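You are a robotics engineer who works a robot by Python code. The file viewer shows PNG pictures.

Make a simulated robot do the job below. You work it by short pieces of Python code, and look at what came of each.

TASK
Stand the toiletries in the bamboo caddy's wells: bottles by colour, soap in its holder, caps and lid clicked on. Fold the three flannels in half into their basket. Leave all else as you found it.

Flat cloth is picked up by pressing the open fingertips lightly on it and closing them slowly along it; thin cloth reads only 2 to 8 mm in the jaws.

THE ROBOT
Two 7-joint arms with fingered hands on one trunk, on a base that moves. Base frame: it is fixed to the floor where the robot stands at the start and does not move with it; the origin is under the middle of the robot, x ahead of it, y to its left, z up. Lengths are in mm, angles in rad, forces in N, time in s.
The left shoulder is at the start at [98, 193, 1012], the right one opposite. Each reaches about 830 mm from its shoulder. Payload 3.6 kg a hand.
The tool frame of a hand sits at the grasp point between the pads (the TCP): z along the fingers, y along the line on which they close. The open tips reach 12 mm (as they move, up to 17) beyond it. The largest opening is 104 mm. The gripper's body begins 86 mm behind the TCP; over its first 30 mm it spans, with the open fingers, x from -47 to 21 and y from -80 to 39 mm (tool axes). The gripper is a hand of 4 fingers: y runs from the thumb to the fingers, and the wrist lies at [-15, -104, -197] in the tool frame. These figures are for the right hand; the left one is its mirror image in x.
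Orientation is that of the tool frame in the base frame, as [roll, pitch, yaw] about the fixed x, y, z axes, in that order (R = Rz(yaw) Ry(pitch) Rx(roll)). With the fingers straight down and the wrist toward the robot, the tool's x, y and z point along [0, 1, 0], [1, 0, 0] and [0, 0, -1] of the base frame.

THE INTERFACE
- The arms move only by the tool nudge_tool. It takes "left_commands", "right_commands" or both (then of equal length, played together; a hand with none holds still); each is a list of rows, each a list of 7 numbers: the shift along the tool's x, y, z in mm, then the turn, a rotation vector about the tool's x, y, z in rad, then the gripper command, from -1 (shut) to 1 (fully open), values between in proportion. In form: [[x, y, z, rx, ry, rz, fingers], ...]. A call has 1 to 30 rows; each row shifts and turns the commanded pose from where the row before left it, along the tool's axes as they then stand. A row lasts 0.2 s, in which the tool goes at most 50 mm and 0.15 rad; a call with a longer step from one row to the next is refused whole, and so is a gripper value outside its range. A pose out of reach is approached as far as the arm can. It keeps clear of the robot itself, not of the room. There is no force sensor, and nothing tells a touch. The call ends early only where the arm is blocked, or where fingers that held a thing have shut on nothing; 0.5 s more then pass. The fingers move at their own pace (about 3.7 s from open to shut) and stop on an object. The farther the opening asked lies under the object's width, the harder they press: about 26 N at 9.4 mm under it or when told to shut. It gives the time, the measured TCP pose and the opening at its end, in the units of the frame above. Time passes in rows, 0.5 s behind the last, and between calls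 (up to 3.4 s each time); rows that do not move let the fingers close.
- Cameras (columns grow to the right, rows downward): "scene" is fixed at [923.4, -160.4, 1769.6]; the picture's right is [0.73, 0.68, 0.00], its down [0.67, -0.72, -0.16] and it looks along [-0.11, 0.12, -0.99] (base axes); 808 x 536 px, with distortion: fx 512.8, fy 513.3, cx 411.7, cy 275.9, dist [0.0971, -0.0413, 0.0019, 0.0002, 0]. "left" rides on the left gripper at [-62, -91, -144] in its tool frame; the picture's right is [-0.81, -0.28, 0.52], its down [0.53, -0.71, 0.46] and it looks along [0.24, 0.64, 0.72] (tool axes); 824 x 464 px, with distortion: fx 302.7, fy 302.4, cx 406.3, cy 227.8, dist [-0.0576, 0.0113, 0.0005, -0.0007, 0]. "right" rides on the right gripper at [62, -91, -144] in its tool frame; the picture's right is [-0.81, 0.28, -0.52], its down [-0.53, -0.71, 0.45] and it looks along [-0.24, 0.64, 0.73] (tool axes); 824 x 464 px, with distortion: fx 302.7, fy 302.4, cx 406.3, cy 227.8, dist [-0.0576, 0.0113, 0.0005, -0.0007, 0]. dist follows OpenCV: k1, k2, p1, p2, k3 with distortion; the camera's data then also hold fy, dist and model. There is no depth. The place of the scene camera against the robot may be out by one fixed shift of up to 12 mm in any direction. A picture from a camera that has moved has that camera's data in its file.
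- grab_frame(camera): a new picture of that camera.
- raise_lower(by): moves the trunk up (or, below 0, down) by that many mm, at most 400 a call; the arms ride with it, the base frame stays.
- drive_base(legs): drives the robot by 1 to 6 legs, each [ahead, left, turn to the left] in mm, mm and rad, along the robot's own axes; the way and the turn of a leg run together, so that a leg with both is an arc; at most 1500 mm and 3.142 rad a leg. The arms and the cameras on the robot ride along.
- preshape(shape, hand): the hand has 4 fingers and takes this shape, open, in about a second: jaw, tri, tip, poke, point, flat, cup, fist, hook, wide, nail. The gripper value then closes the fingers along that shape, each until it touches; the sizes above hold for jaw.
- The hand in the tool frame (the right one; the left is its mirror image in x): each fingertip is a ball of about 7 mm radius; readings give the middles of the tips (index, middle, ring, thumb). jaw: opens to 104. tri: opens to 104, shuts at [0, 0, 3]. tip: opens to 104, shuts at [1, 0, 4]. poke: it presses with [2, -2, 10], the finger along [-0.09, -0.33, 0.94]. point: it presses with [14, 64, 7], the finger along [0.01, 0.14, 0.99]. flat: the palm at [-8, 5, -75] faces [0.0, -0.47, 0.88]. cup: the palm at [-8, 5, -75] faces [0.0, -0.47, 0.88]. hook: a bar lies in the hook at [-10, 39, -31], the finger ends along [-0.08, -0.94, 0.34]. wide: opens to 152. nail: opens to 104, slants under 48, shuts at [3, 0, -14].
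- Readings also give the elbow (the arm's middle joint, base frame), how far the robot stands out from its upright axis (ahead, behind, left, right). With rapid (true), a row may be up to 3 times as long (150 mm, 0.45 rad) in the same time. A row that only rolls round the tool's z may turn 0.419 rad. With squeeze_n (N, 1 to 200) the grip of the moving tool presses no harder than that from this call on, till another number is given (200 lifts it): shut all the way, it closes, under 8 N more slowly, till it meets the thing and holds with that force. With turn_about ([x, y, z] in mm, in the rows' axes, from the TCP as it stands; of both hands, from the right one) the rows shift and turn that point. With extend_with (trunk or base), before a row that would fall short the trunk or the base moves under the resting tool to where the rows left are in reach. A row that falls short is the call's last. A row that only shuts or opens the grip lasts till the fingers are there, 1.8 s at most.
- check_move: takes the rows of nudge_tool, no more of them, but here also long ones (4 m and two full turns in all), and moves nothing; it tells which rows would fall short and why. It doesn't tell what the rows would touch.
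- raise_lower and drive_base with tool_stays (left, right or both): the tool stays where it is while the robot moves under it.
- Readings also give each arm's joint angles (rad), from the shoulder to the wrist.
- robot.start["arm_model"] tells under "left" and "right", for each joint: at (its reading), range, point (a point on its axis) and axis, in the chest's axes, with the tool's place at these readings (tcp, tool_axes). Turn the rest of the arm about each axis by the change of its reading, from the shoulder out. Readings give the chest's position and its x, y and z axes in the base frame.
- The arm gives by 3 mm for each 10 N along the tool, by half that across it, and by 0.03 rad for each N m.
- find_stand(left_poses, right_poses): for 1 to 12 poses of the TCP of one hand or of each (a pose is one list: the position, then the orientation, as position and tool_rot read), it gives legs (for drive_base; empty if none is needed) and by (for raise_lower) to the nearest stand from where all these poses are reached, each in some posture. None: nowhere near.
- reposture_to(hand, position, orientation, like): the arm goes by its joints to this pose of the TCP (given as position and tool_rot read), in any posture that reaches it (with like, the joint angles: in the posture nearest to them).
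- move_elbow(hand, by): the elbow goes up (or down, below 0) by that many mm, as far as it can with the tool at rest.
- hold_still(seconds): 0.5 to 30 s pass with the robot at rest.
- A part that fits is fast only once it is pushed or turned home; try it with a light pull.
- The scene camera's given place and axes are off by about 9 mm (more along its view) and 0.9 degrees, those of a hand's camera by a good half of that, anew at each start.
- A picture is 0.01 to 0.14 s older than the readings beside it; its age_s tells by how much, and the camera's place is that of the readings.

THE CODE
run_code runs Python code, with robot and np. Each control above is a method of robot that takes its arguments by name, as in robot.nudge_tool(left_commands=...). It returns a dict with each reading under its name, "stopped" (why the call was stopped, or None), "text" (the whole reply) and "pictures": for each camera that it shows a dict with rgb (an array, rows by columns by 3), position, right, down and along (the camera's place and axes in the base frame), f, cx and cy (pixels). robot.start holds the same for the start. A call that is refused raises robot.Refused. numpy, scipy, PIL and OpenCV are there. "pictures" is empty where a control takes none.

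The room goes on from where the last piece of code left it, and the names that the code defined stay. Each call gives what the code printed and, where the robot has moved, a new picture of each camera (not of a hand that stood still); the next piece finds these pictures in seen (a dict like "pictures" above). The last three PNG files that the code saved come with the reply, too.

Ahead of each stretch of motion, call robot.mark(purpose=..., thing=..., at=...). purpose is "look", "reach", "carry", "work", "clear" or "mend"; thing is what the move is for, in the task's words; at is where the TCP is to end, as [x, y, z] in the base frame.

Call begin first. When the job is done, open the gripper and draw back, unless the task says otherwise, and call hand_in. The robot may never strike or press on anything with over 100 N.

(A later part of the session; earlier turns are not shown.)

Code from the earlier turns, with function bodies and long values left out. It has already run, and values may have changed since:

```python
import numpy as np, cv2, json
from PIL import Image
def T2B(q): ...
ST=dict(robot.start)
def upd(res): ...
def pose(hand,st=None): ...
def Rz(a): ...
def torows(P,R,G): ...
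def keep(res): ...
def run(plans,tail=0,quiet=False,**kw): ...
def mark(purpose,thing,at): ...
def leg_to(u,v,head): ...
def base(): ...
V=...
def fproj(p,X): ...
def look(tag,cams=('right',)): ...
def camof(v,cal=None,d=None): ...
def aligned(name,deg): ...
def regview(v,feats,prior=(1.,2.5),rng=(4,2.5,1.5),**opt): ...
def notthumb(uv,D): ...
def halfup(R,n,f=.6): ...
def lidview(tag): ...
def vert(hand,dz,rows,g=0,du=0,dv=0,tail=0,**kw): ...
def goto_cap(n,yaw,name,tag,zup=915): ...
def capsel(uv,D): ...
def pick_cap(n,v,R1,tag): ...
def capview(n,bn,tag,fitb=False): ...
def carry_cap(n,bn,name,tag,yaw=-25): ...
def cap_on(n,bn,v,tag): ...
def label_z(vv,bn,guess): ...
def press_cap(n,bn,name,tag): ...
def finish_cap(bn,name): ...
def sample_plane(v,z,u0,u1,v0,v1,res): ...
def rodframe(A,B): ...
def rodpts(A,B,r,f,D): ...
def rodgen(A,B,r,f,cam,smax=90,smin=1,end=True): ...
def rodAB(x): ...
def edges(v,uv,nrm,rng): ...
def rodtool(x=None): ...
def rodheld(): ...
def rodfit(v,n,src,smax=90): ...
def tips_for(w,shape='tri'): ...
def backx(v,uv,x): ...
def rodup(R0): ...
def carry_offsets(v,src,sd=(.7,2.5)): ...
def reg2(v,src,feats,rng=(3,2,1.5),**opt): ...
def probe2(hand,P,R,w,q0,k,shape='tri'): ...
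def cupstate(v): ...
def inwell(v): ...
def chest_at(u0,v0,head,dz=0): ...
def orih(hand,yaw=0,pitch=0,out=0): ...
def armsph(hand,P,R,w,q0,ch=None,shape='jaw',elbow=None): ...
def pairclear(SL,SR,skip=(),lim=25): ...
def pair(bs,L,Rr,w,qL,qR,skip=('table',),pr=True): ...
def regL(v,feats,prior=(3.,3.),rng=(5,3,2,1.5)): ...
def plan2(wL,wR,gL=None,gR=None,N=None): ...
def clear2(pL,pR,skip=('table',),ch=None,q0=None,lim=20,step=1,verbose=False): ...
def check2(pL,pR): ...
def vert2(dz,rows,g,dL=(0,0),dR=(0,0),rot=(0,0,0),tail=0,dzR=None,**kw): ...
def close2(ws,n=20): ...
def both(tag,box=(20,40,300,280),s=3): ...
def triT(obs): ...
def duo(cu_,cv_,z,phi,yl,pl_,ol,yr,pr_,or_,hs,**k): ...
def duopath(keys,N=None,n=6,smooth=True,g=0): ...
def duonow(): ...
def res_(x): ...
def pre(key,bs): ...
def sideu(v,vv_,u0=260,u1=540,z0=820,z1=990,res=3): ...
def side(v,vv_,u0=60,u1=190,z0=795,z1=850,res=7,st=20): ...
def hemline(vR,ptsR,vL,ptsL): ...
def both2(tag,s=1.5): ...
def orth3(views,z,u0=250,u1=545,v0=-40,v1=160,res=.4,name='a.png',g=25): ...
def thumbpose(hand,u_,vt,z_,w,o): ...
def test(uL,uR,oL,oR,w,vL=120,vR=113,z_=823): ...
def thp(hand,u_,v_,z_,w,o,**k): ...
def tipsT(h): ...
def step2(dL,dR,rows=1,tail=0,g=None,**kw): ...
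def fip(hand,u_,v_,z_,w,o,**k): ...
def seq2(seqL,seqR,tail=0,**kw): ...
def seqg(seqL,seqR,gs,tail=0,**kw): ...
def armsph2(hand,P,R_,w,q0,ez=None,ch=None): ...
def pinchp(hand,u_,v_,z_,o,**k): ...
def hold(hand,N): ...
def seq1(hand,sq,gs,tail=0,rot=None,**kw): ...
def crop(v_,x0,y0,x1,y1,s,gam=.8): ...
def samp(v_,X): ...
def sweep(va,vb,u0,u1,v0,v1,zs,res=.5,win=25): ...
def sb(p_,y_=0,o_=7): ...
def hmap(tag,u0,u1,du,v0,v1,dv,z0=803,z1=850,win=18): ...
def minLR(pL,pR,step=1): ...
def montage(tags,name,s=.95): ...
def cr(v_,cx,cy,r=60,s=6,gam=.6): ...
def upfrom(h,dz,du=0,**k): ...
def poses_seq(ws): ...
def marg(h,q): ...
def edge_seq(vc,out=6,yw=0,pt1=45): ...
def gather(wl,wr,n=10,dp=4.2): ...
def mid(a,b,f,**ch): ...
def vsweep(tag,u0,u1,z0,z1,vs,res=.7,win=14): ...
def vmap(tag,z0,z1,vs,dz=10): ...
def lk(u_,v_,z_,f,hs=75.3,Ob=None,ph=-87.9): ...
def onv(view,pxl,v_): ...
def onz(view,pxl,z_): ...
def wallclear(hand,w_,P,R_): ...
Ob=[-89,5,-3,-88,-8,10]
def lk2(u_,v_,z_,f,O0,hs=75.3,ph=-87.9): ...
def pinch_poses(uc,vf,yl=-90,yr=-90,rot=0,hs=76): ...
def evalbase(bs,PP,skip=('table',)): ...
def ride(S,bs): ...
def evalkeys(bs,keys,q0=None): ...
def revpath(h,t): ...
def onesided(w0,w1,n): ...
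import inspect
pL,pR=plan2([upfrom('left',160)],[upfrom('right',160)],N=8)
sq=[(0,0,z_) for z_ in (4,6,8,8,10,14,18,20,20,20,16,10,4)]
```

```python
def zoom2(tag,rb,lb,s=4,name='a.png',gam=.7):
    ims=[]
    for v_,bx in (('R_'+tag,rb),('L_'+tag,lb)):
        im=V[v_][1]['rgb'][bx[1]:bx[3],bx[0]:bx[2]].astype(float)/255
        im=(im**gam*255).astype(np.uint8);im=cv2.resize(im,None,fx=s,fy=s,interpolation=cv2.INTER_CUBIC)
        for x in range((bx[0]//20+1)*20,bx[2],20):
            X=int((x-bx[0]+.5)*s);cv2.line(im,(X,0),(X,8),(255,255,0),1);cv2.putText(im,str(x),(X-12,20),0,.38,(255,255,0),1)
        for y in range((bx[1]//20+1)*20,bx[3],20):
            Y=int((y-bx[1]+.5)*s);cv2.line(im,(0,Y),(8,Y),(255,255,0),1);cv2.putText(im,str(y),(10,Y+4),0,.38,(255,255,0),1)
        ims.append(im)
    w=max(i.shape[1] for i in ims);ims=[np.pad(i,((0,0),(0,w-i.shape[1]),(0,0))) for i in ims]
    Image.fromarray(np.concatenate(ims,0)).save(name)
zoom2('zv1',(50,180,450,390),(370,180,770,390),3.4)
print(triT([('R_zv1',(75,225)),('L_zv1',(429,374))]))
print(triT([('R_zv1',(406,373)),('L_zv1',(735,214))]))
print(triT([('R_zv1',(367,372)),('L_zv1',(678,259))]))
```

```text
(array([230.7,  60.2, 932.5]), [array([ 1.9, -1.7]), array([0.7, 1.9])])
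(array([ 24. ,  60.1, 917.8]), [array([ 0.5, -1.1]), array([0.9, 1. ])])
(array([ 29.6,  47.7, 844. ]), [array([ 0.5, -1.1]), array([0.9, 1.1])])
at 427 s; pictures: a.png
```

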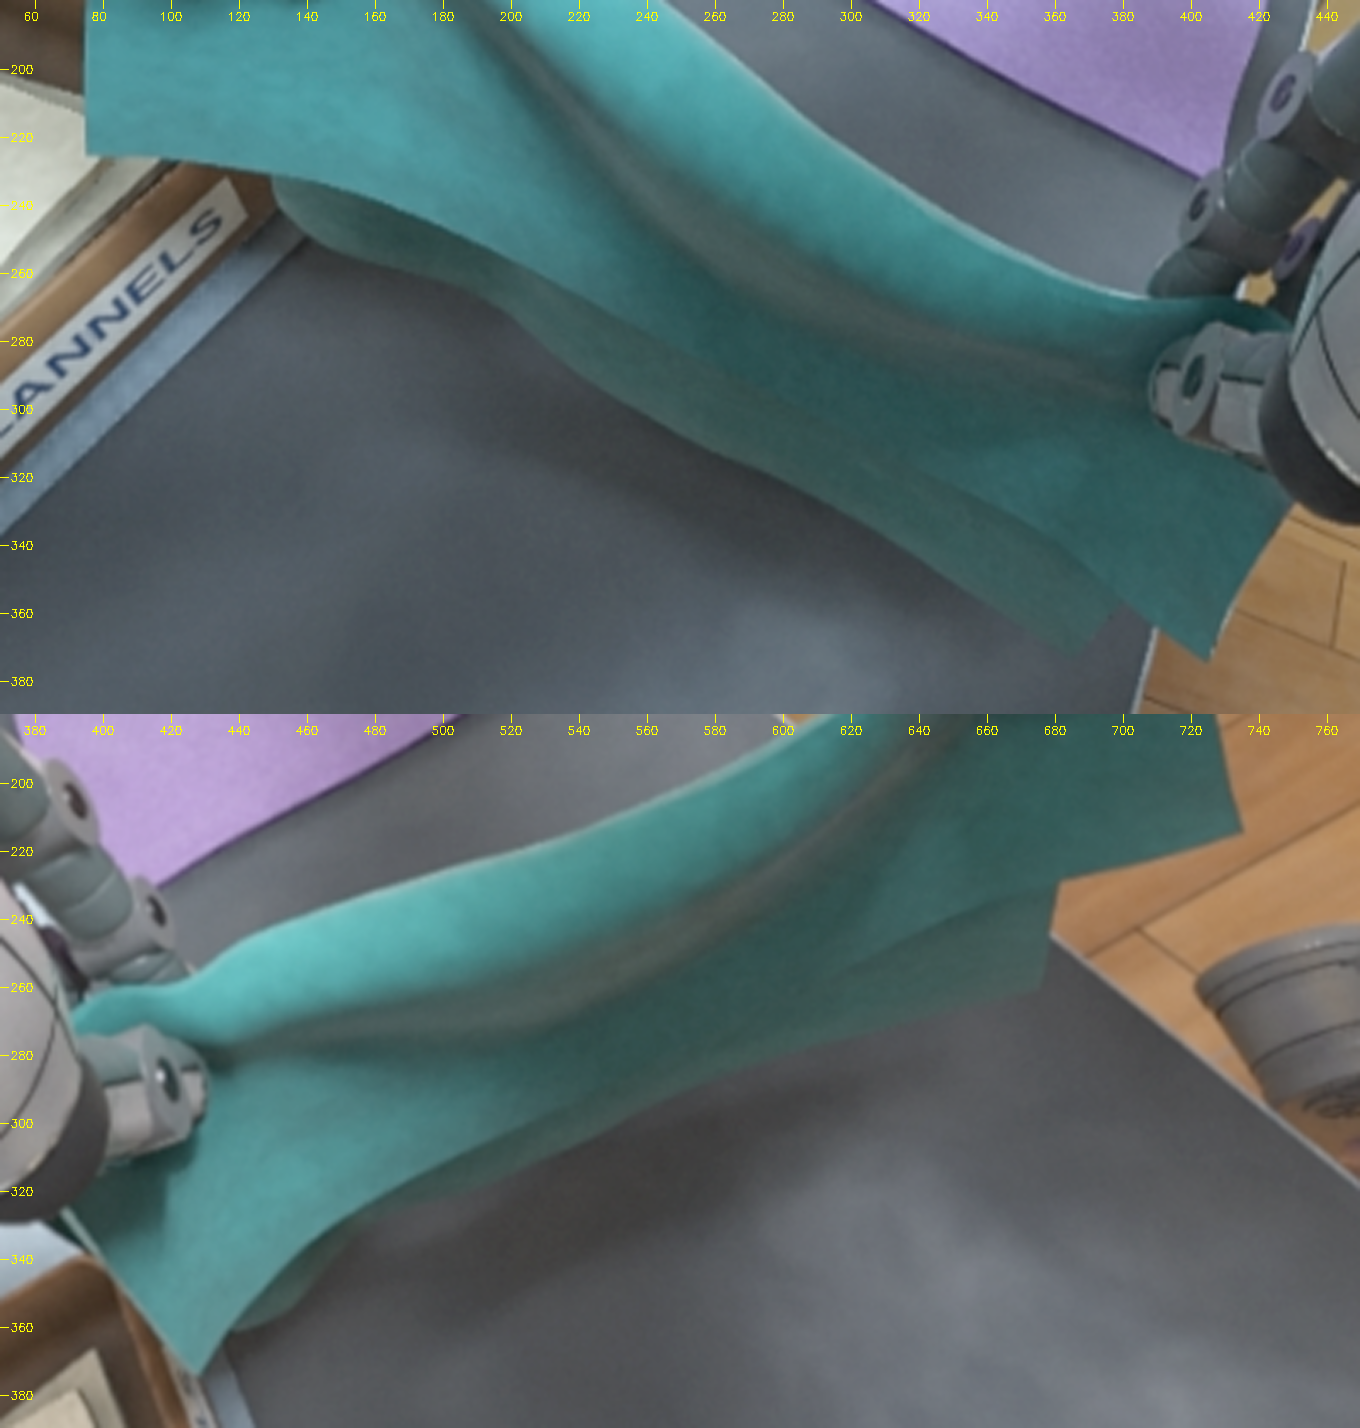

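```python
def vmap2(tag,u0,u1,z0,z1,vs,dz=10,du=25):
    uu,zz,vv,cc=vsweep(tag,u0-10,u1+10,z0-10,z1+10,vs,win=22)
    us=range(u1,u0-1,-du);print('    ',' '.join('%6d'%x for x in us))
    for z_ in range(z1,z0-1,-dz):
        j=np.abs(zz[0]-z_).argmin();print('%4d'%z_,' '.join('%4d/%d'%(vv[i,j],cc[i,j]*10) for i in [np.abs(uu[:,0]-x).argmin() for x in us]))
vmap2('zv1',30,230,835,975,np.arange(-20,80,1.))
def epi(v1,px,v2,zs):
    out=[]
    for z_ in zs:
        X=onz(v1,px,z_);out.append((z_,X[:2].tolist(),fproj(camof(v2),T2B(X))[0].round(0).tolist()))
    return out
for px in [(135,243),(150,252),(190,265),(230,297),(280,322),(330,349)]:
    print(px,epi('R_zv1',px,'L_zv1',[830,840,850,860]))
im=V['S_zv1'][1]['rgb'][160:290,370:560];Image.fromarray(cv2.resize(im,None,fx=6,fy=6,interpolation=cv2.INTER_CUBIC)).save('s.png')
```

```text
230    205    180    155    130    105     80     55     30
 975   43/5   36/4   40/6   44/7   40/4   41/4   18/6   31/3   76/3
 965   53/5   34/6   38/8   44/8   77/3   17/3   18/5  -10/2   51/5
 955   54/7   33/7   37/7   42/6   76/4   34/5   17/5  -10/2   49/7
 945   55/6   31/6   35/5   40/5   71/2   32/5   31/5   14/3   51/7
 935   54/3   27/3   34/4   39/4   79/3   29/6   29/3   76/3   55/6
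 925   53/4  -15/2   10/4   68/4   40/3   27/4   36/5   41/5   58/6
 915   42/5   75/4    6/4   67/3   23/3    7/4   35/5   40/5   77/5
 905   42/4   32/4    3/5   77/3   18/4   58/4  -20/4   59/4   40/4
 895   27/3   30/5   -1/6   60/5   14/4   54/4   65/4   58/2   73/4
 885   -4/2   28/5   -5/6  -17/4    9/4   52/4   64/6   73/2   78/5
 875    6/4   24/5   35/5   37/2    4/3   74/5   62/3   74/4   77/4
 865    6/3   20/6  -12/4   60/2   -1/3   73/5   72/4   73/4   40/2
 855   31/4   16/6  -20/4   67/3   -6/4   73/3   42/4  -16/4    0/2
 845   28/5   12/6   28/3   69/2  -10/3   23/3   40/4   41/3   -2/3
 835   25/7    8/6   70/3   60/2  -15/4   76/5   37/6   39/4   63/3
(135, 243) [(830, [255.1, 20.0], [432.0, 363.0]), (840, [249.9, 23.6], [435.0, 362.0]), (850, [244.7, 27.2], [437.0, 361.0]), (860, [239.5, 30.9], [440.0, 361.0])]
(150, 252) [(830, [240.7, 21.8], [446.0, 358.0]), (840, [236.0, 25.4], [448.0, 357.0]), (850, [231.3, 28.9], [451.0, 356.0]), (860, [226.6, 32.5], [454.0, 355.0])]
(190, 265) [(830, [207.9, 18.1], [474.0, 339.0]), (840, [204.3, 21.8], [477.0, 338.0]), (850, [200.8, 25.5], [479.0, 337.0]), (860, [197.2, 29.2], [482.0, 336.0])]
(230, 297) [(830, [164.1, 29.7], [522.0, 327.0]), (840, [162.1, 33.0], [525.0, 326.0]), (850, [160.1, 36.3], [527.0, 325.0]), (860, [158.1, 39.6], [530.0, 324.0])]
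(280, 322) [(830, [116.2, 32.8], [572.0, 304.0]), (840, [115.8, 36.0], [574.0, 303.0]), (850, [115.5, 39.2], [577.0, 302.0]), (860, [115.1, 42.4], [580.0, 301.0])]
(330, 349) [(830, [65.5, 38.1], [628.0, 280.0]), (840, [66.9, 41.1], [630.0, 279.0]), (850, [68.4, 44.1], [633.0, 278.0]), (860, [69.8, 47.1], [636.0, 277.0])]
at 427 s; pictures: s.png
```

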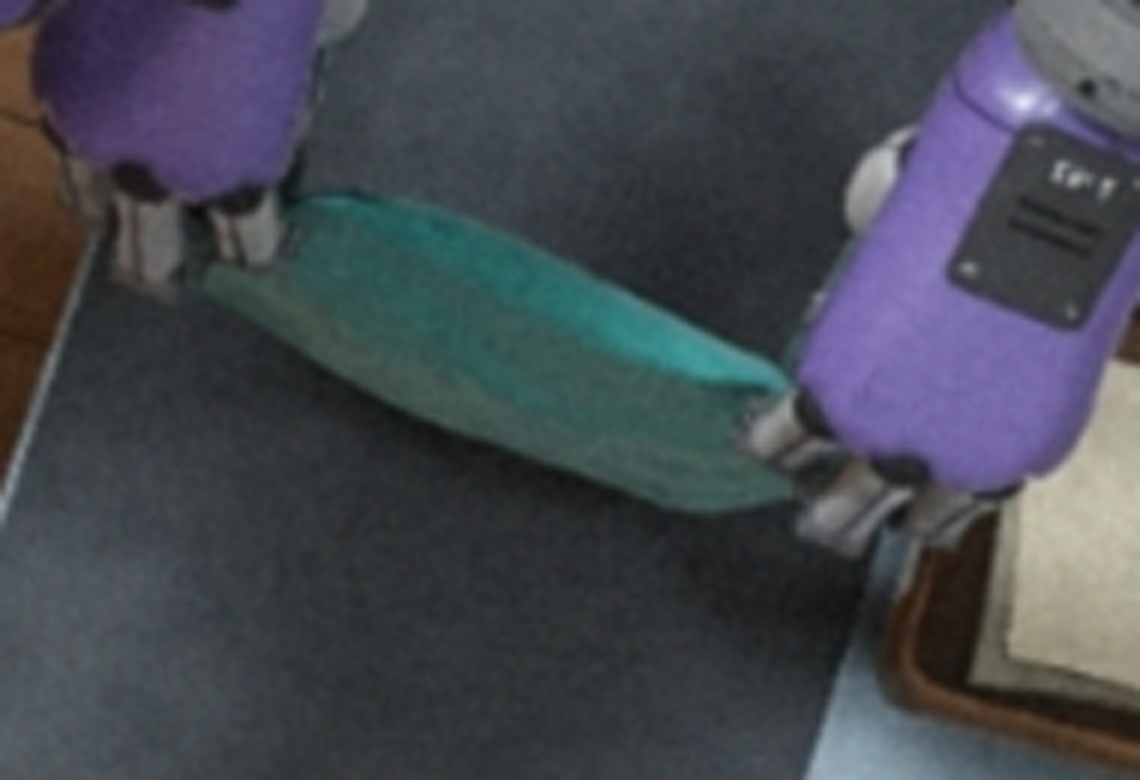

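```python
BS=(-197,150,-3)
for O_ in ([-89,5,-3,-88,-8,10],[-89,2,-3,-88,-12,10],[-89,-2,-3,-88,-12,10],[-89,-5,0,-88,-12,8],[-89,-8,0,-88,-12,8],[-89,-3,0,-88,-16,8],[-89,0,0,-88,-10,8]):
    ks=[(402,c_,z_,-88,*O_,75.7) for c_,z_ in ((105,990),(105,955),(80,880),(55,847))]
    print(O_,evalkeys(BS,ks))
```

```text
[-89, 5, -3, -88, -8, 10] (np.float64(0.0), 0.02, {'LR': 6.5, 'Lback': 11.5, 'door': 182.0, 'Lmop': 34.8, 'RbN': 18.6, 'LbF': 12.0, 'LbL': 42.4, 'RbL': 44.4, 'LbR': 37.0, 'RbR': 27.2}, (array([ 219.,  318., 1090.]), array([ 158.,  -86., 1179.])), array([ 2.19,  0.1 , -1.32,  0.68,  1.94, -1.24, -1.03]), array([ 2.6 ,  0.33, -1.87,  1.8 , -1.55,  1.78, -0.22]))
[-89, 2, -3, -88, -12, 10] (np.float64(0.0), 0.05, {'LR': 2.9, 'Lback': 11.7, 'door': 166.0, 'Lmop': 44.4, 'RbN': 18.3, 'LbF': 11.9, 'LbL': 42.8, 'RbL': 45.2, 'LbR': 35.4, 'RbR': 23.6}, (array([ 215.,  296., 1099.]), array([ 157., -100., 1177.])), array([ 2.21,  0.07, -1.34,  0.63,  1.92, -1.26, -1.02]), array([ 2.59,  0.38, -1.85,  1.83, -1.55,  1.74, -0.24]))
[-89, -2, -3, -88, -12, 10] (np.float64(9.7), 0.0, {'LR': -33.2, 'Lback': 0.3, 'door': 166.0, 'RbN': 18.3, 'LbF': 11.7, 'LbL': 43.5, 'RbL': 45.2, 'LbR': 32.9, 'RbR': 23.6}, (array([ 208.,  270., 1107.]), array([ 157., -100., 1177.])), array([ 2.29, -0.23, -1.34,  0.03,  1.92, -1.41, -1.28]), array([ 2.59,  0.38, -1.85,  1.83, -1.55,  1.74, -0.24]))
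[-89, -5, 0, -88, -12, 8] (np.float64(14.0), 0.04, {'LR': -27.1, 'Lback': 0.9, 'door': 168.0, 'RbN': 18.9, 'LbF': 10.9, 'LbL': 44.1, 'RbL': 45.3, 'LbR': 30.7, 'RbR': 24.0}, (array([ 206.,  267., 1107.]), array([ 159.,  -97., 1175.])), array([ 2.27, -0.17, -1.33,  0.19,  1.86, -1.42, -1.15]), array([ 2.58,  0.37, -1.84,  1.8 , -1.53,  1.75, -0.28]))
[-89, -8, 0, -88, -12, 8] (np.float64(17.3), 0.04, {'LR': -33.7, 'Lback': 4.2, 'door': 168.0, 'RbN': 18.9, 'LbF': 10.8, 'LbL': 44.7, 'RbL': 45.3, 'LbR': 28.6, 'RbR': 24.0}, (array([ 205.,  262., 1109.]), array([ 159.,  -97., 1175.])), array([ 2.28, -0.19, -1.37,  0.19,  1.85, -1.43, -1.13]), array([ 2.58,  0.37, -1.84,  1.8 , -1.53,  1.75, -0.28]))
[-89, -3, 0, -88, -16, 8] (np.float64(11.9), 0.08, {'LR': -9.3, 'Lback': 1.1, 'door': 153.0, 'RbN': 18.6, 'LbF': 11.0, 'LbL': 43.7, 'RbL': 46.1, 'LbR': 32.0, 'RbR': 20.3}, (array([ 208.,  270., 1106.]), array([ 158., -111., 1172.])), array([ 2.27, -0.16, -1.31,  0.2 ,  1.88, -1.42, -1.17]), array([ 2.57,  0.42, -1.82,  1.82, -1.53,  1.71, -0.3 ]))
[-89, 0, 0, -88, -10, 8] (np.float64(8.7), 0.02, {'LR': -21.8, 'Lback': 1.3, 'door': 176.0, 'RbN': 18.9, 'LbF': 11.1, 'LbL': 43.2, 'RbL': 44.9, 'LbR': 33.9, 'RbR': 25.8}, (array([ 210.,  275., 1104.]), array([ 159.,  -90., 1177.])), array([ 2.23, -0.06, -1.31,  0.37,  1.9 , -1.37, -1.11]), array([ 2.58,  0.35, -1.86,  1.78, -1.53,  1.77, -0.27]))
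at 427 s; pictures: none, as the robot has not moved
```

```python
O1=[-89,4,-3,-88,-12,10]
ks=[(402,c_,z_,-88,*O1,75.7) for c_,z_ in ((108,990),(108,955),(82,880))];print(evalkeys(BS,ks))
K1=(402,104,992,-88,*O1,75.7);k1=pre(K1,BS);print(np.round(k1,1))
c0,ph0,hs0=duonow();k0=(*c0,ph0,-93,2,6,-93,2,6,hs0)
km=mid(k0,k1,.5,i2=990)
pl=duopath([k0,km,k1],N=12)
clear2(*pl,verbose=True,step=3);print(minLR(*pl));print(leg_to(*BS))
# the drive
b0,h0=base()
for f in (0,.25,.5,.75,1):
    bs=(*(b0*(1-f)+np.array(BS[:2])*f),h0*(1-f)+BS[2]*f)
    k=list(K1);dh=bs[2]-BS[2];xy=np.array(bs[:2])+Rz(np.radians(dh))[:2,:2]@(np.array(K1[:2])-BS[:2]);k[0],k[1]=xy
    for i in(3,4,7):k[i]+=dh
    print(np.round(bs),np.round(k[:4]),evalkeys(bs,[k])[:4])
```

```text
(np.float64(0.0), 0.05, {'LR': 14.1, 'Lback': 11.6, 'door': 190.0, 'Lmop': 36.1, 'RbN': 34.9, 'LbF': 36.4, 'LbL': 41.1, 'RbL': 43.9}, (array([ 218.,  315., 1092.]), array([ 157.,  -98., 1177.])), array([ 2.24,  0.16, -1.31,  0.72,  1.95, -1.3 , -1.  ]), array([ 2.63,  0.3 , -1.8 ,  1.75, -1.48,  1.79, -0.25]))
[ 193.9  -18.9  992.  -102.7 -103.7    4.    -3.  -102.7  -12.    10.    75.7]
largest step 8.5 0.028
0 [209.  23. 978.] [ 2.38  0.46 -1.3   1.17  2.   -1.41 -0.5 ] [  91.  349. 1066.] | [ 58.  31. 975.] [ 2.89  0.09 -1.75  1.73 -1.23  2.01 -0.32] [ -97. -114. 1201.]
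3 [221.  12. 986.] [ 2.4   0.4  -1.29  1.06  2.   -1.43 -0.58] [  90.  330. 1072.] | [ 70.  25. 985.] [ 2.88  0.12 -1.75  1.68 -1.24  2.   -0.35] [-100. -123. 1201.]
6 [238.  -4. 993.] [ 2.41  0.3  -1.29  0.89  2.   -1.46 -0.72] [  88.  301. 1079.] | [ 88.  16. 993.] [ 2.87  0.16 -1.74  1.62 -1.26  1.97 -0.38] [-102. -134. 1198.]
9 [256. -20. 994.] [ 2.43  0.19 -1.28  0.67  2.   -1.49 -0.9 ] [  81.  265. 1086.] | [106.   7. 995.] [ 2.85  0.19 -1.74  1.57 -1.28  1.94 -0.39] [-102. -144. 1193.]
12 [268. -32. 995.] [ 2.46  0.05 -1.27  0.39  2.   -1.54 -1.08] [  67.  225. 1095.] | [120.   1. 996.] [ 2.84  0.21 -1.74  1.54 -1.3   1.91 -0.4 ] [-102. -151. 1189.]
rows 12 clear {'LR': (9.2, 3)} ikerr [0. 0.] 
  qL [ 2.46  0.05 -1.27  0.39  2.   -1.54 -1.08] [  67.  225. 1095.] qR [ 2.84  0.21 -1.74  1.54 -1.3   1.91 -0.4 ] [-102. -151. 1189.]
9.1
[179.44636255025014, 4.486808548005249, 0.25684967192328717]
[-374.  178.  -18.] [ 194.  -19.  992. -103.] (np.float64(0.0), 0.05, {'LR': 13.1, 'door': 164.0}, (array([  67.,  225., 1095.]), array([ -96., -155., 1178.])))
[-330.  171.  -14.] [250.  11. 992. -99.] (np.float64(0.0), 0.05, {'LR': 13.1, 'door': 176.0}, (array([ 107.,  246., 1095.]), array([ -31., -143., 1178.])))
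[-285.  164.  -10.] [303.  42. 992. -95.] (np.float64(0.0), 0.05, {'LR': 13.1, 'door': 189.0}, (array([ 145.,  267., 1095.]), array([  33., -130., 1178.])))
[-241.  157.   -7.] [354.  73. 992. -92.] (np.float64(0.0), 0.05, {'LR': 13.1, 'Lback': 52.2, 'door': 203.0}, (array([ 182.,  288., 1095.]), array([  95., -116., 1178.])))
[-197.  150.   -3.] [402. 104. 992. -88.] (np.float64(0.0), 0.05, {'LR': 13.1, 'Lback': 11.6, 'door': 218.0}, (array([ 217.,  308., 1095.]), array([ 156., -101., 1178.])))
at 427 s; pictures: none, as the robot has not moved
```

```python
K1=(398,106,986,-88,*[-89,5,-3,-88,-12,10],75.7);k1=pre(K1,BS)
km=mid(k0,k1,.5,i2=984)
pl=duopath([k0,km,k1],N=9)
clear2(*pl);print(minLR(*pl))
r_=robot.check_move(left_commands=torows(*pl[0]),right_commands=torows(*pl[1]));print(r_['text'][:700])
```

```text
largest step 10.2 0.037
rows 9 clear {'LR': (9.2, 2)} ikerr [0. 0.] 
  qL [ 2.42  0.13 -1.26  0.56  2.   -1.49 -1.01] [  77.  249. 1084.] qR [ 2.83  0.21 -1.74  1.56 -1.29  1.9  -0.38] [-101. -152. 1187.]
9.2
every row is in reach
left fingertips at the last pose, as now bent (base frame): [[953.0, 43.0, 985.0], [970.0, 50.0, 987.0], [986.0, 57.0, 991.0], [956.0, 60.0, 987.0]]
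right fingertips at the last pose, as now bent (base frame): [[821.0, 15.0, 984.0], [802.0, 12.0, 982.0], [785.0, 13.0, 985.0], [810.0, 27.0, 990.0]]
at 429 s; pictures: scene
```

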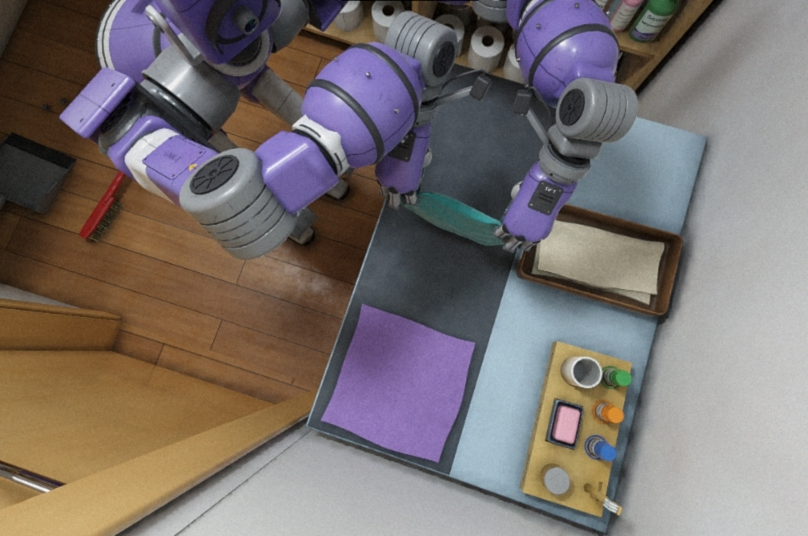

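```python
mark('carry','teal flannel',duo(*K1)[1]['p'])
res=run({'left':pl[0],'right':pl[1]},squeeze_n=20)
if not res['stopped']:
    res=upd(robot.drive_base(legs=[leg_to(*BS)]));keep(res);print(res['stopped'])
print(base(),duonow(),ST['left_grip_width'],ST['right_grip_width'],ST['left_joint angles'],ST['right_joint angles'])
look('zv2',('left','right','scene'));zoom2('zv2',(30,160,450,400),(370,160,790,400),3.2)
```

```text
left rows 9 err [-0.03  0.31  0.52] [-0.29  0.09  0.11]
right rows 9 err [-0.04  0.25 -0.21] [-0.04 -0.2   0.1 ]
t 431.2 stopped: None
left T [265.1 -28.6 989.2] w 3.4 elbowT [  78.  251. 1082.] q [2.416, 0.138, -1.234, 0.569, 1.976, -1.494, -1.002]
   tips [[-8.1, 9.6, 3.8], [9.9, 7.0, 3.3], [27.0, 3.1, -0.3], [-2.4, -5.1, 1.4]]
right T [116.6   3.8 989.4] w 2.6 elbowT [-100. -153. 1185.] q [2.824, 0.213, -1.73, 1.564, -1.306, 1.908, -0.374]
   tips [[7.6, 10.2, 5.0], [-11.4, 9.3, 3.0], [-27.1, 3.2, -0.1], [1.3, -6.0, 1.9]]
   TEXT ["left joints allow a turn about the tool's z of: [0.0, -0.698]", "right joints allow a turn about the tool's z of: [3.665, -2.443]"]
None
(array([-197.1,  148.9]), np.float64(-3.34)) (array([397.85, 100.89, 986.06]), np.float64(-88.17246831753138), np.float64(75.60506770783834)) 3.4 2.2 [2.414, 0.138, -1.234, 0.569, 1.976, -1.494, -1.0] [2.824, 0.213, -1.73, 1.564, -1.307, 1.909, -0.375]
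at 434 s; pictures: scene, right, left, a.png
```

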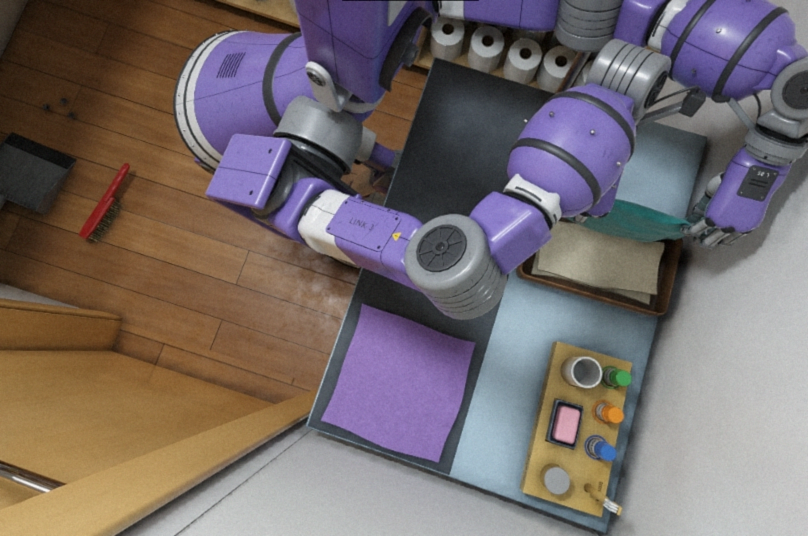

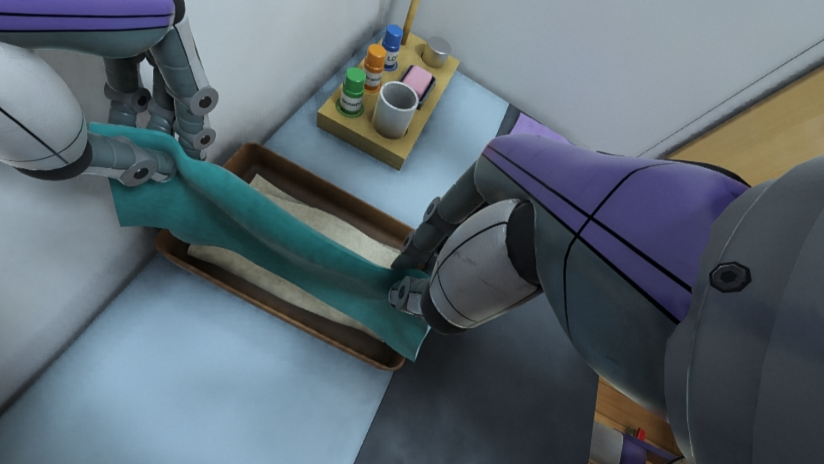

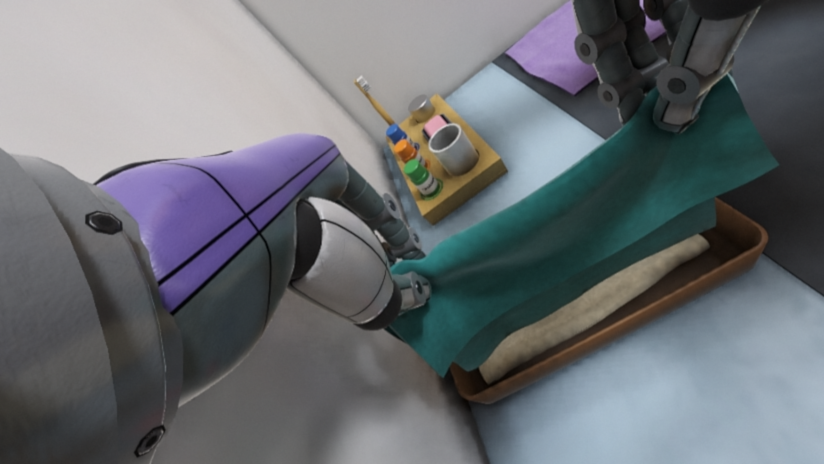

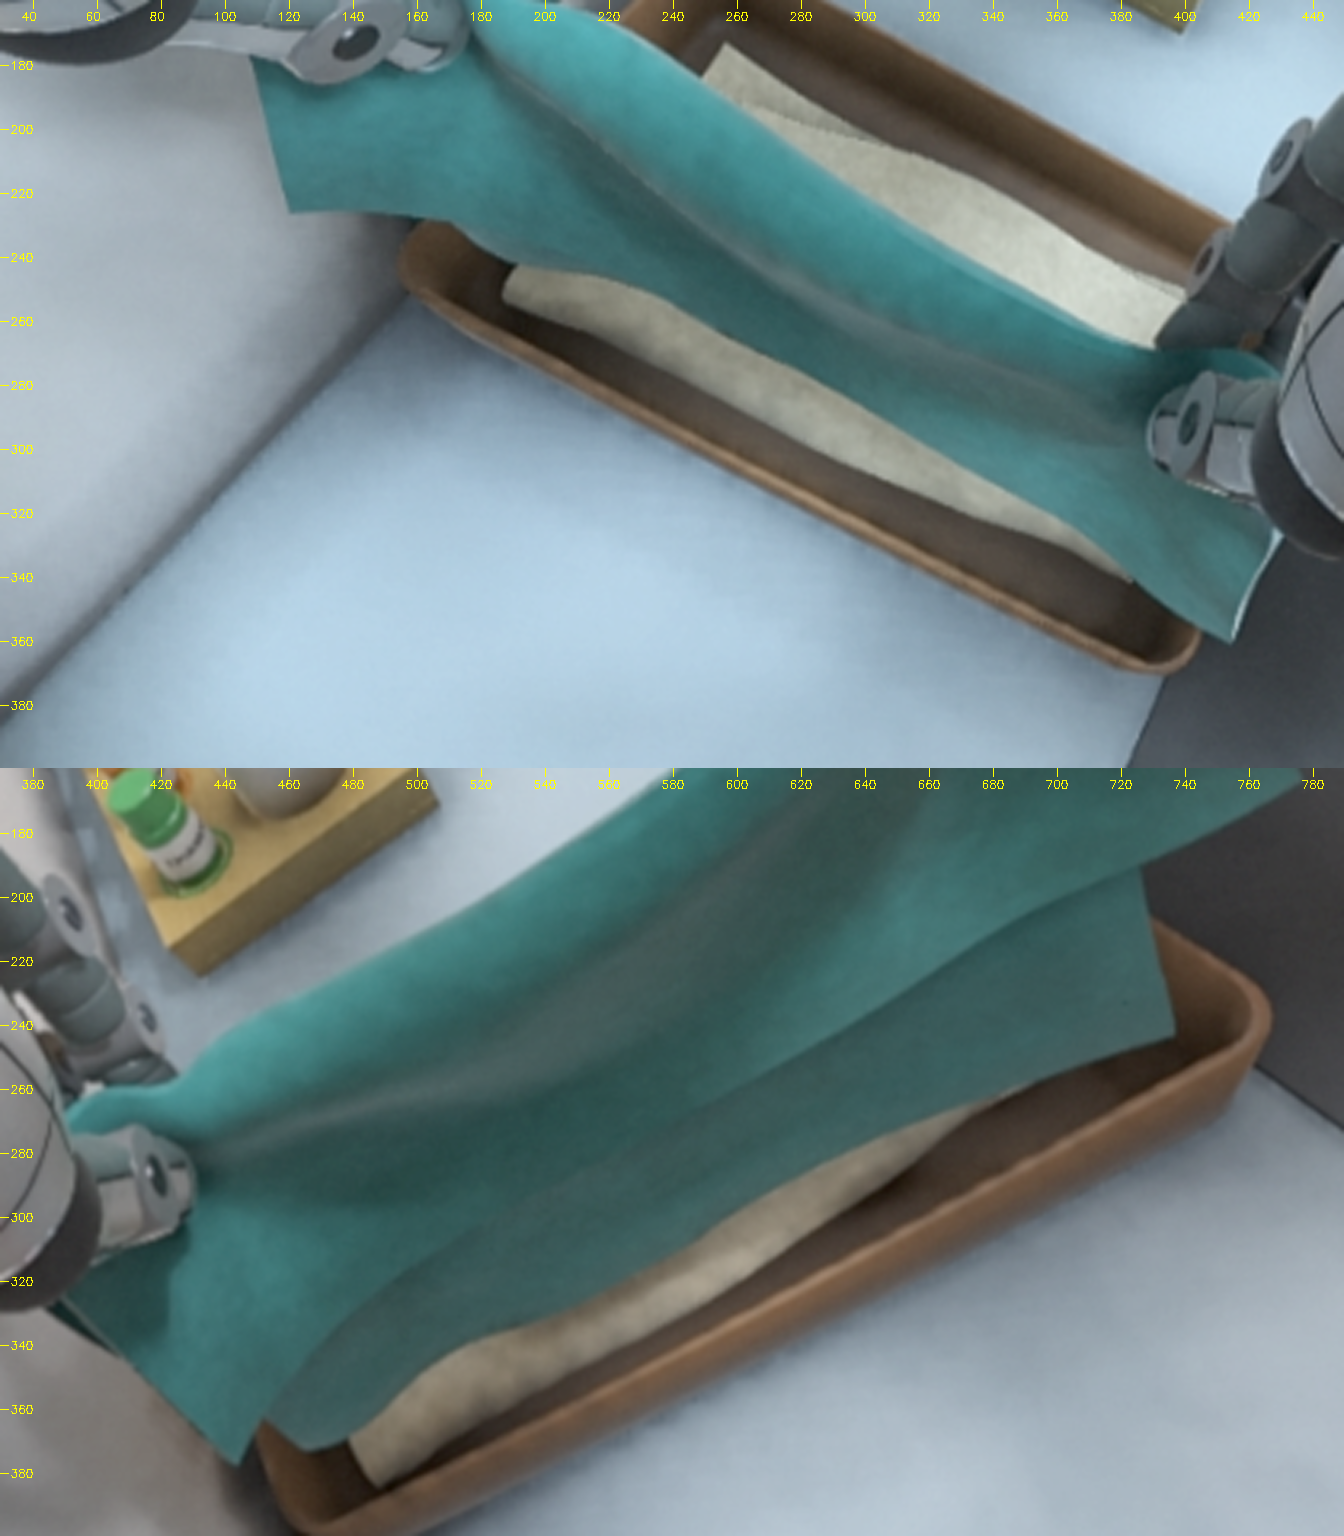

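```python
look('zv3',('left','right','scene'));zoom2('zv3',(30,160,450,400),(370,160,790,400),3.2)
orth3(['R_zv3','L_zv3','S_zv3'],844,250,545,-40,160,.45,'b.png')
```

```text
at 435 s; pictures: a.png, b.png
```

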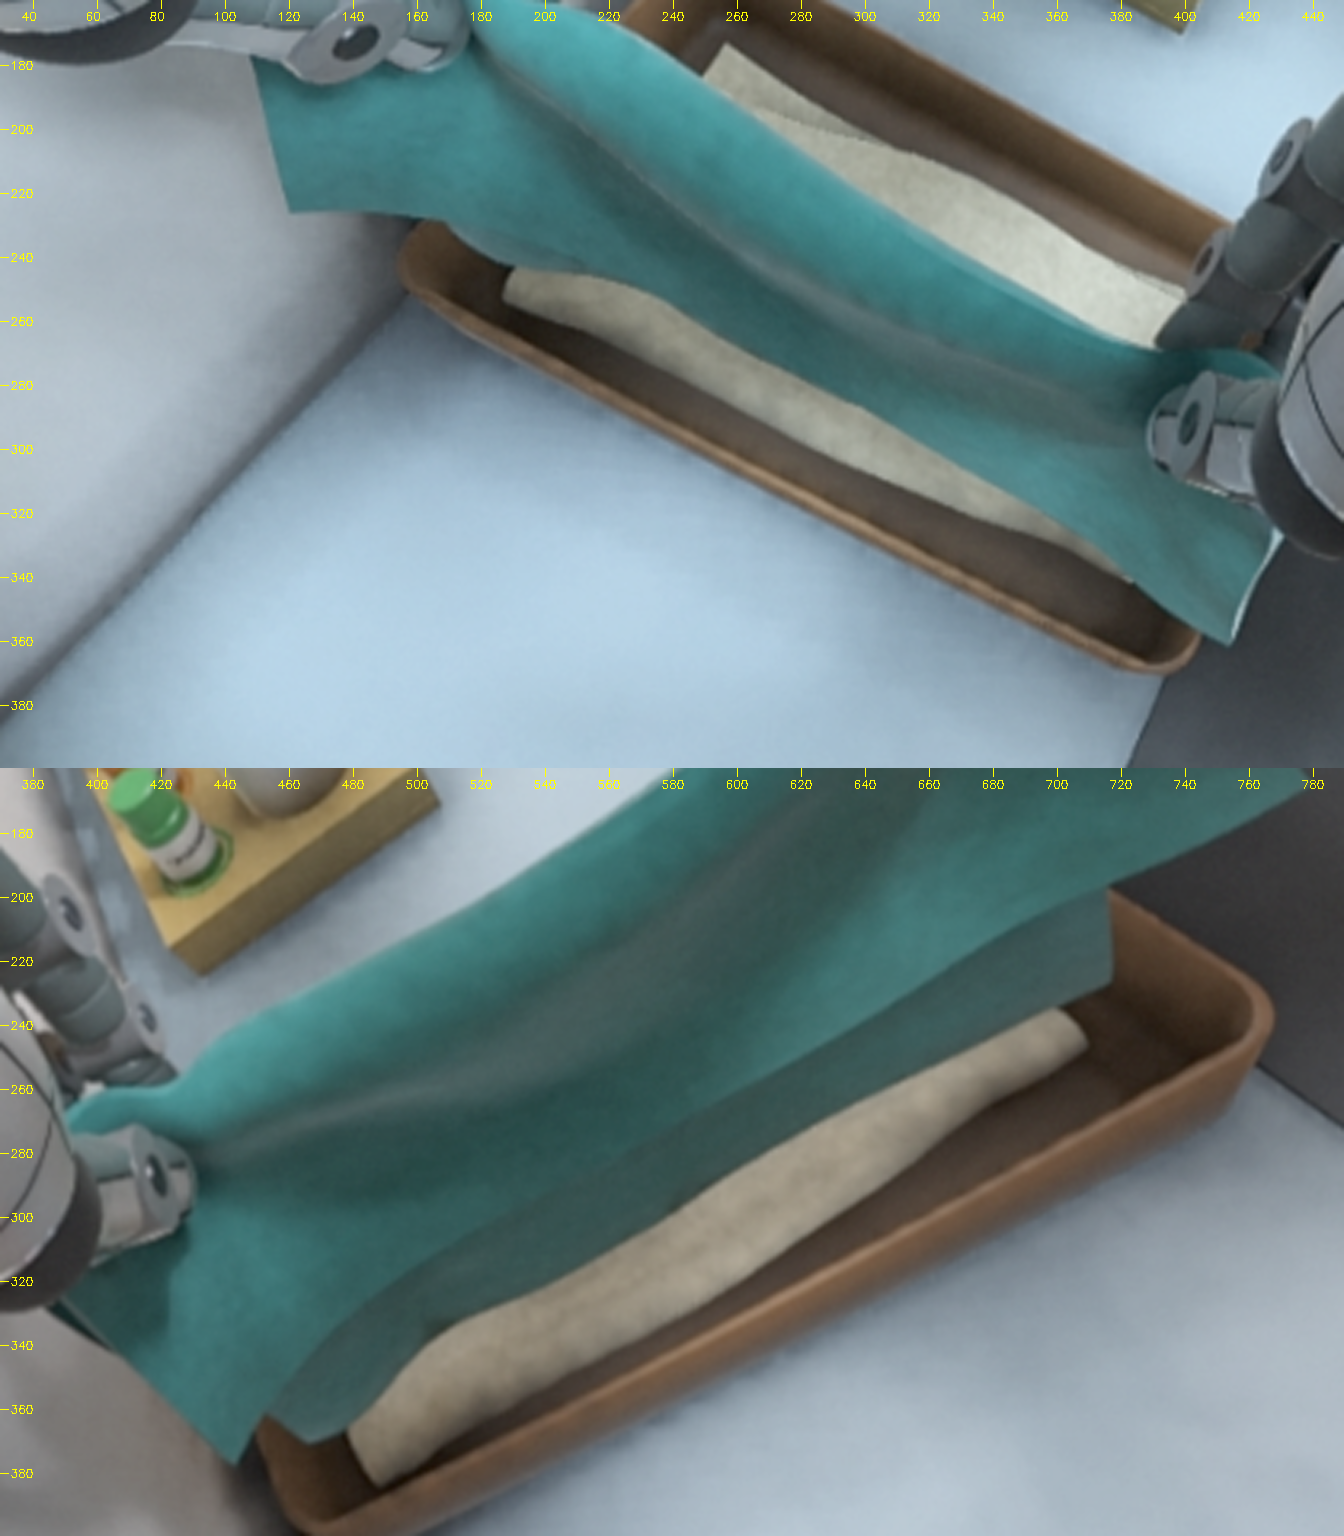

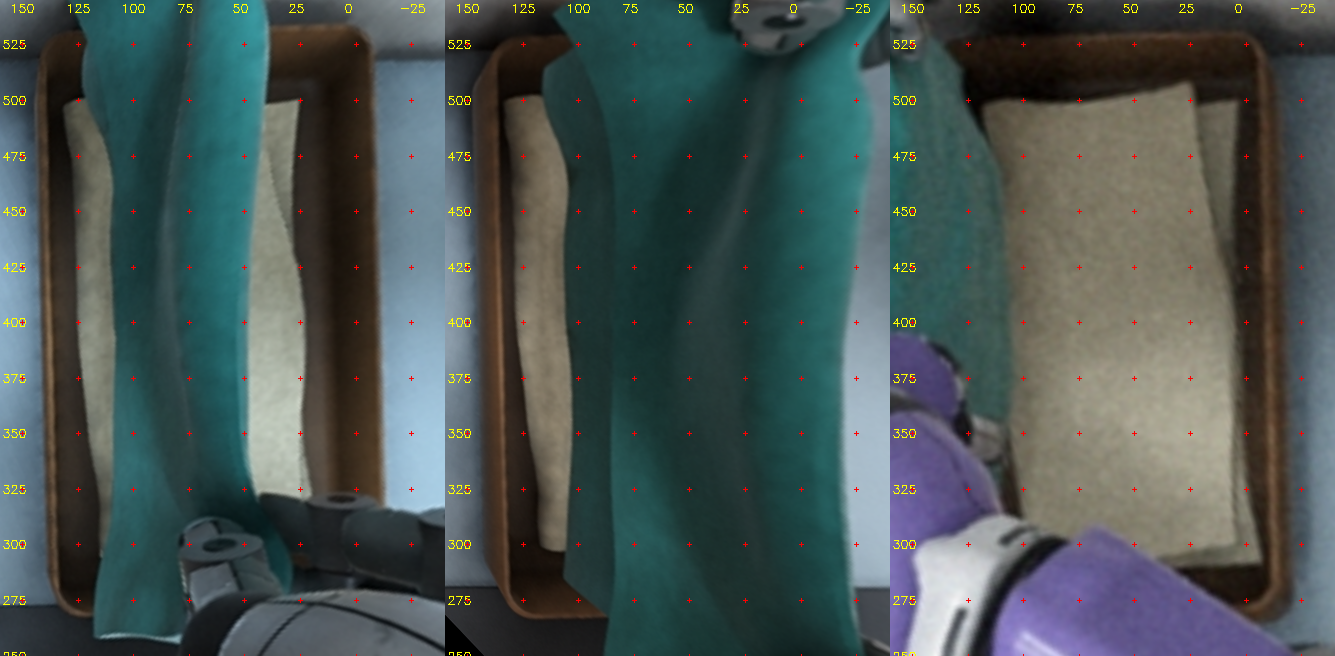

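```python
for px in [(717,226),(640,266),(580,298),(515,335),(485,360),(466,370),(453,362)]:
    print(px,[onz('L_zv3',px,z_).tolist() for z_ in (852,858,864)])
print(triT([('R_zv3',(120,226)),('L_zv3',(443,378))]),triT([('R_zv3',(414,361)),('L_zv3',(779,165))]))
print(triT([('R_zv3',(187,252)),('L_zv3',(488,383))]))
print(tipsT('left'),tipsT('right'))
vmap('zv3',855,975,np.arange(70,170,1.))
```

```text
(717, 226) [[288.3, 109.8, 852.0], [291.0, 112.0, 858.0], [293.7, 114.2, 864.0]]
(640, 266) [[346.2, 108.3, 852.0], [347.6, 110.5, 858.0], [349.0, 112.8, 864.0]]
(580, 298) [[396.6, 108.0, 852.0], [396.9, 110.2, 858.0], [397.1, 112.5, 864.0]]
(515, 335) [[457.9, 110.0, 852.0], [456.7, 112.2, 858.0], [455.6, 114.4, 864.0]]
(485, 360) [[491.3, 117.3, 852.0], [489.4, 119.4, 858.0], [487.6, 121.4, 864.0]]
(466, 370) [[511.2, 117.8, 852.0], [508.9, 119.8, 858.0], [506.6, 121.8, 864.0]]
(453, 362) [[520.6, 106.3, 852.0], [518.1, 108.5, 858.0], [515.6, 110.8, 864.0]]
(array([490.8, 147.4, 946.2]), [array([0.3, 0.6]), array([-0.7, -0.2])]) (array([286.6, 130.4, 938.3]), [array([-0.2, -0.8]), array([1.6, 0. ])])
(array([503.1, 129.7, 832.6]), [array([0.1, 0.3]), array([-0.3, -0.1])])
[[465.4  97.  985.4]
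 [483.4  99.9 986.6]
 [500.2 104.4 990.7]
 [471.7 111.9 988. ]] [[329.6  92.9 983.9]
 [311.7  94.  982.2]
 [295.1  97.3 984.3]
 [322.7 107.6 989.3]]
        500    475    450    425    400    375    350    325    300
 975  101/7  131/7  113/6  114/4  117/4  116/4  114/6  130/5  148/4
 965  156/7  125/7  113/5  114/7  115/5   81/5  113/6  119/4  148/6
 955  142/7  120/7  115/5  114/7  114/5  146/4  114/6  119/6  149/5
 945  168/5  135/5  126/5  114/4  115/6  116/5  116/6  119/5  129/4
 935  165/6   73/4  127/5  122/5  118/4  118/5  114/4  135/4  165/4
 925  163/7  150/5  106/4  123/3  137/5  120/4  112/4  145/4  165/5
 915  165/7  150/5  146/5  169/3  165/4  143/6  121/5  126/3  168/5
 905   73/4  133/5  145/4   84/3  143/4  131/4  135/5  101/3  169/5
 895   72/4  131/5   96/3  132/5  131/3  131/4  167/3  104/3  169/5
 885  122/5  124/6  140/3  163/6  132/3  156/3  114/6  139/3  169/6
 875  108/4  122/7  140/4  162/6  154/4  113/5  114/8  114/4  168/7
 865  135/4  157/6  113/5  114/6  112/5  113/6  114/6  167/3  165/6
 855  127/5  155/7  158/5  125/5  112/5  151/4  113/4  166/4  163/6
at 435 s; pictures: none, as the robot has not moved
```

```python
Ot=[-89,5,-3,-88,-12,10];Ob=[-89,5,-3,-88,-9,10]
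c0,ph0,hs0=duonow()
ks=[(*c0,ph0,*Ot,hs0),lk2(396,99,960,0,Ot,hs0),lk2(396,88,950,.1,Ot,hs0),lk2(397,78,934,.3,Ot,hs0),lk2(400,80,918,.4,Ot,hs0),lk2(402,89,906,.4,Ot,hs0)]
pl=duopath(ks,N=15);clear2(*pl);m=minLR(*pl);print(m)
if m>5:
    mark('work','teal flannel',pl[1][0][-1])
    run({'left':pl[0],'right':pl[1]},squeeze_n=20)
    look('zv4',('left','right','scene'));zoom2('zv4',(30,160,450,440),(370,130,790,440),2.7);print(duonow())
```

```text
largest step 8.2 0.004
rows 15 clear {'LR': (23.2, 0), 'Lback': (11.6, 15)} ikerr [0. 0.] 
  qL [ 2.26  0.19 -1.27  0.73  1.94 -1.35 -0.99] [ 230.  347. 1034.] qR [ 2.71  0.24 -1.82  1.69 -1.41  1.8  -0.28] [ 168. -115. 1151.]
23.7
left rows 15 err [0.26 0.26 0.32] [-0.19  0.02 -0.22]
right rows 15 err [-0.86 -0.7   0.45] [ 0.06 -0.02  0.06]
t 439.1 stopped: None
left T [477.6  95.8 909. ] w 3.4 elbowT [ 230.  346. 1032.] q [2.251, 0.187, -1.227, 0.726, 1.908, -1.361, -0.991]
   tips [[-8.1, 9.6, 3.8], [9.9, 7.0, 3.3], [27.0, 3.1, -0.3], [-1.5, -4.9, 0.2]]
right T [324.9  88.4 910. ] w 2.0 elbowT [ 169. -117. 1149.] q [2.7, 0.251, -1.805, 1.7, -1.415, 1.808, -0.278]
   tips [[5.2, 10.1, 4.5], [-11.2, 8.0, 4.0], [-27.1, 3.2, -0.1], [-0.5, -5.7, 1.7]]
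   TEXT ["left joints allow a turn about the tool's z of: [0.175, -0.698]", "right joints allow a turn about the tool's z of: [3.665, -2.269]"]
(array([401.7 ,  88.78, 906.39]), np.float64(-87.55782790439804), np.float64(76.17203448088725))
at 439 s; pictures: scene, right, left, a.png
```

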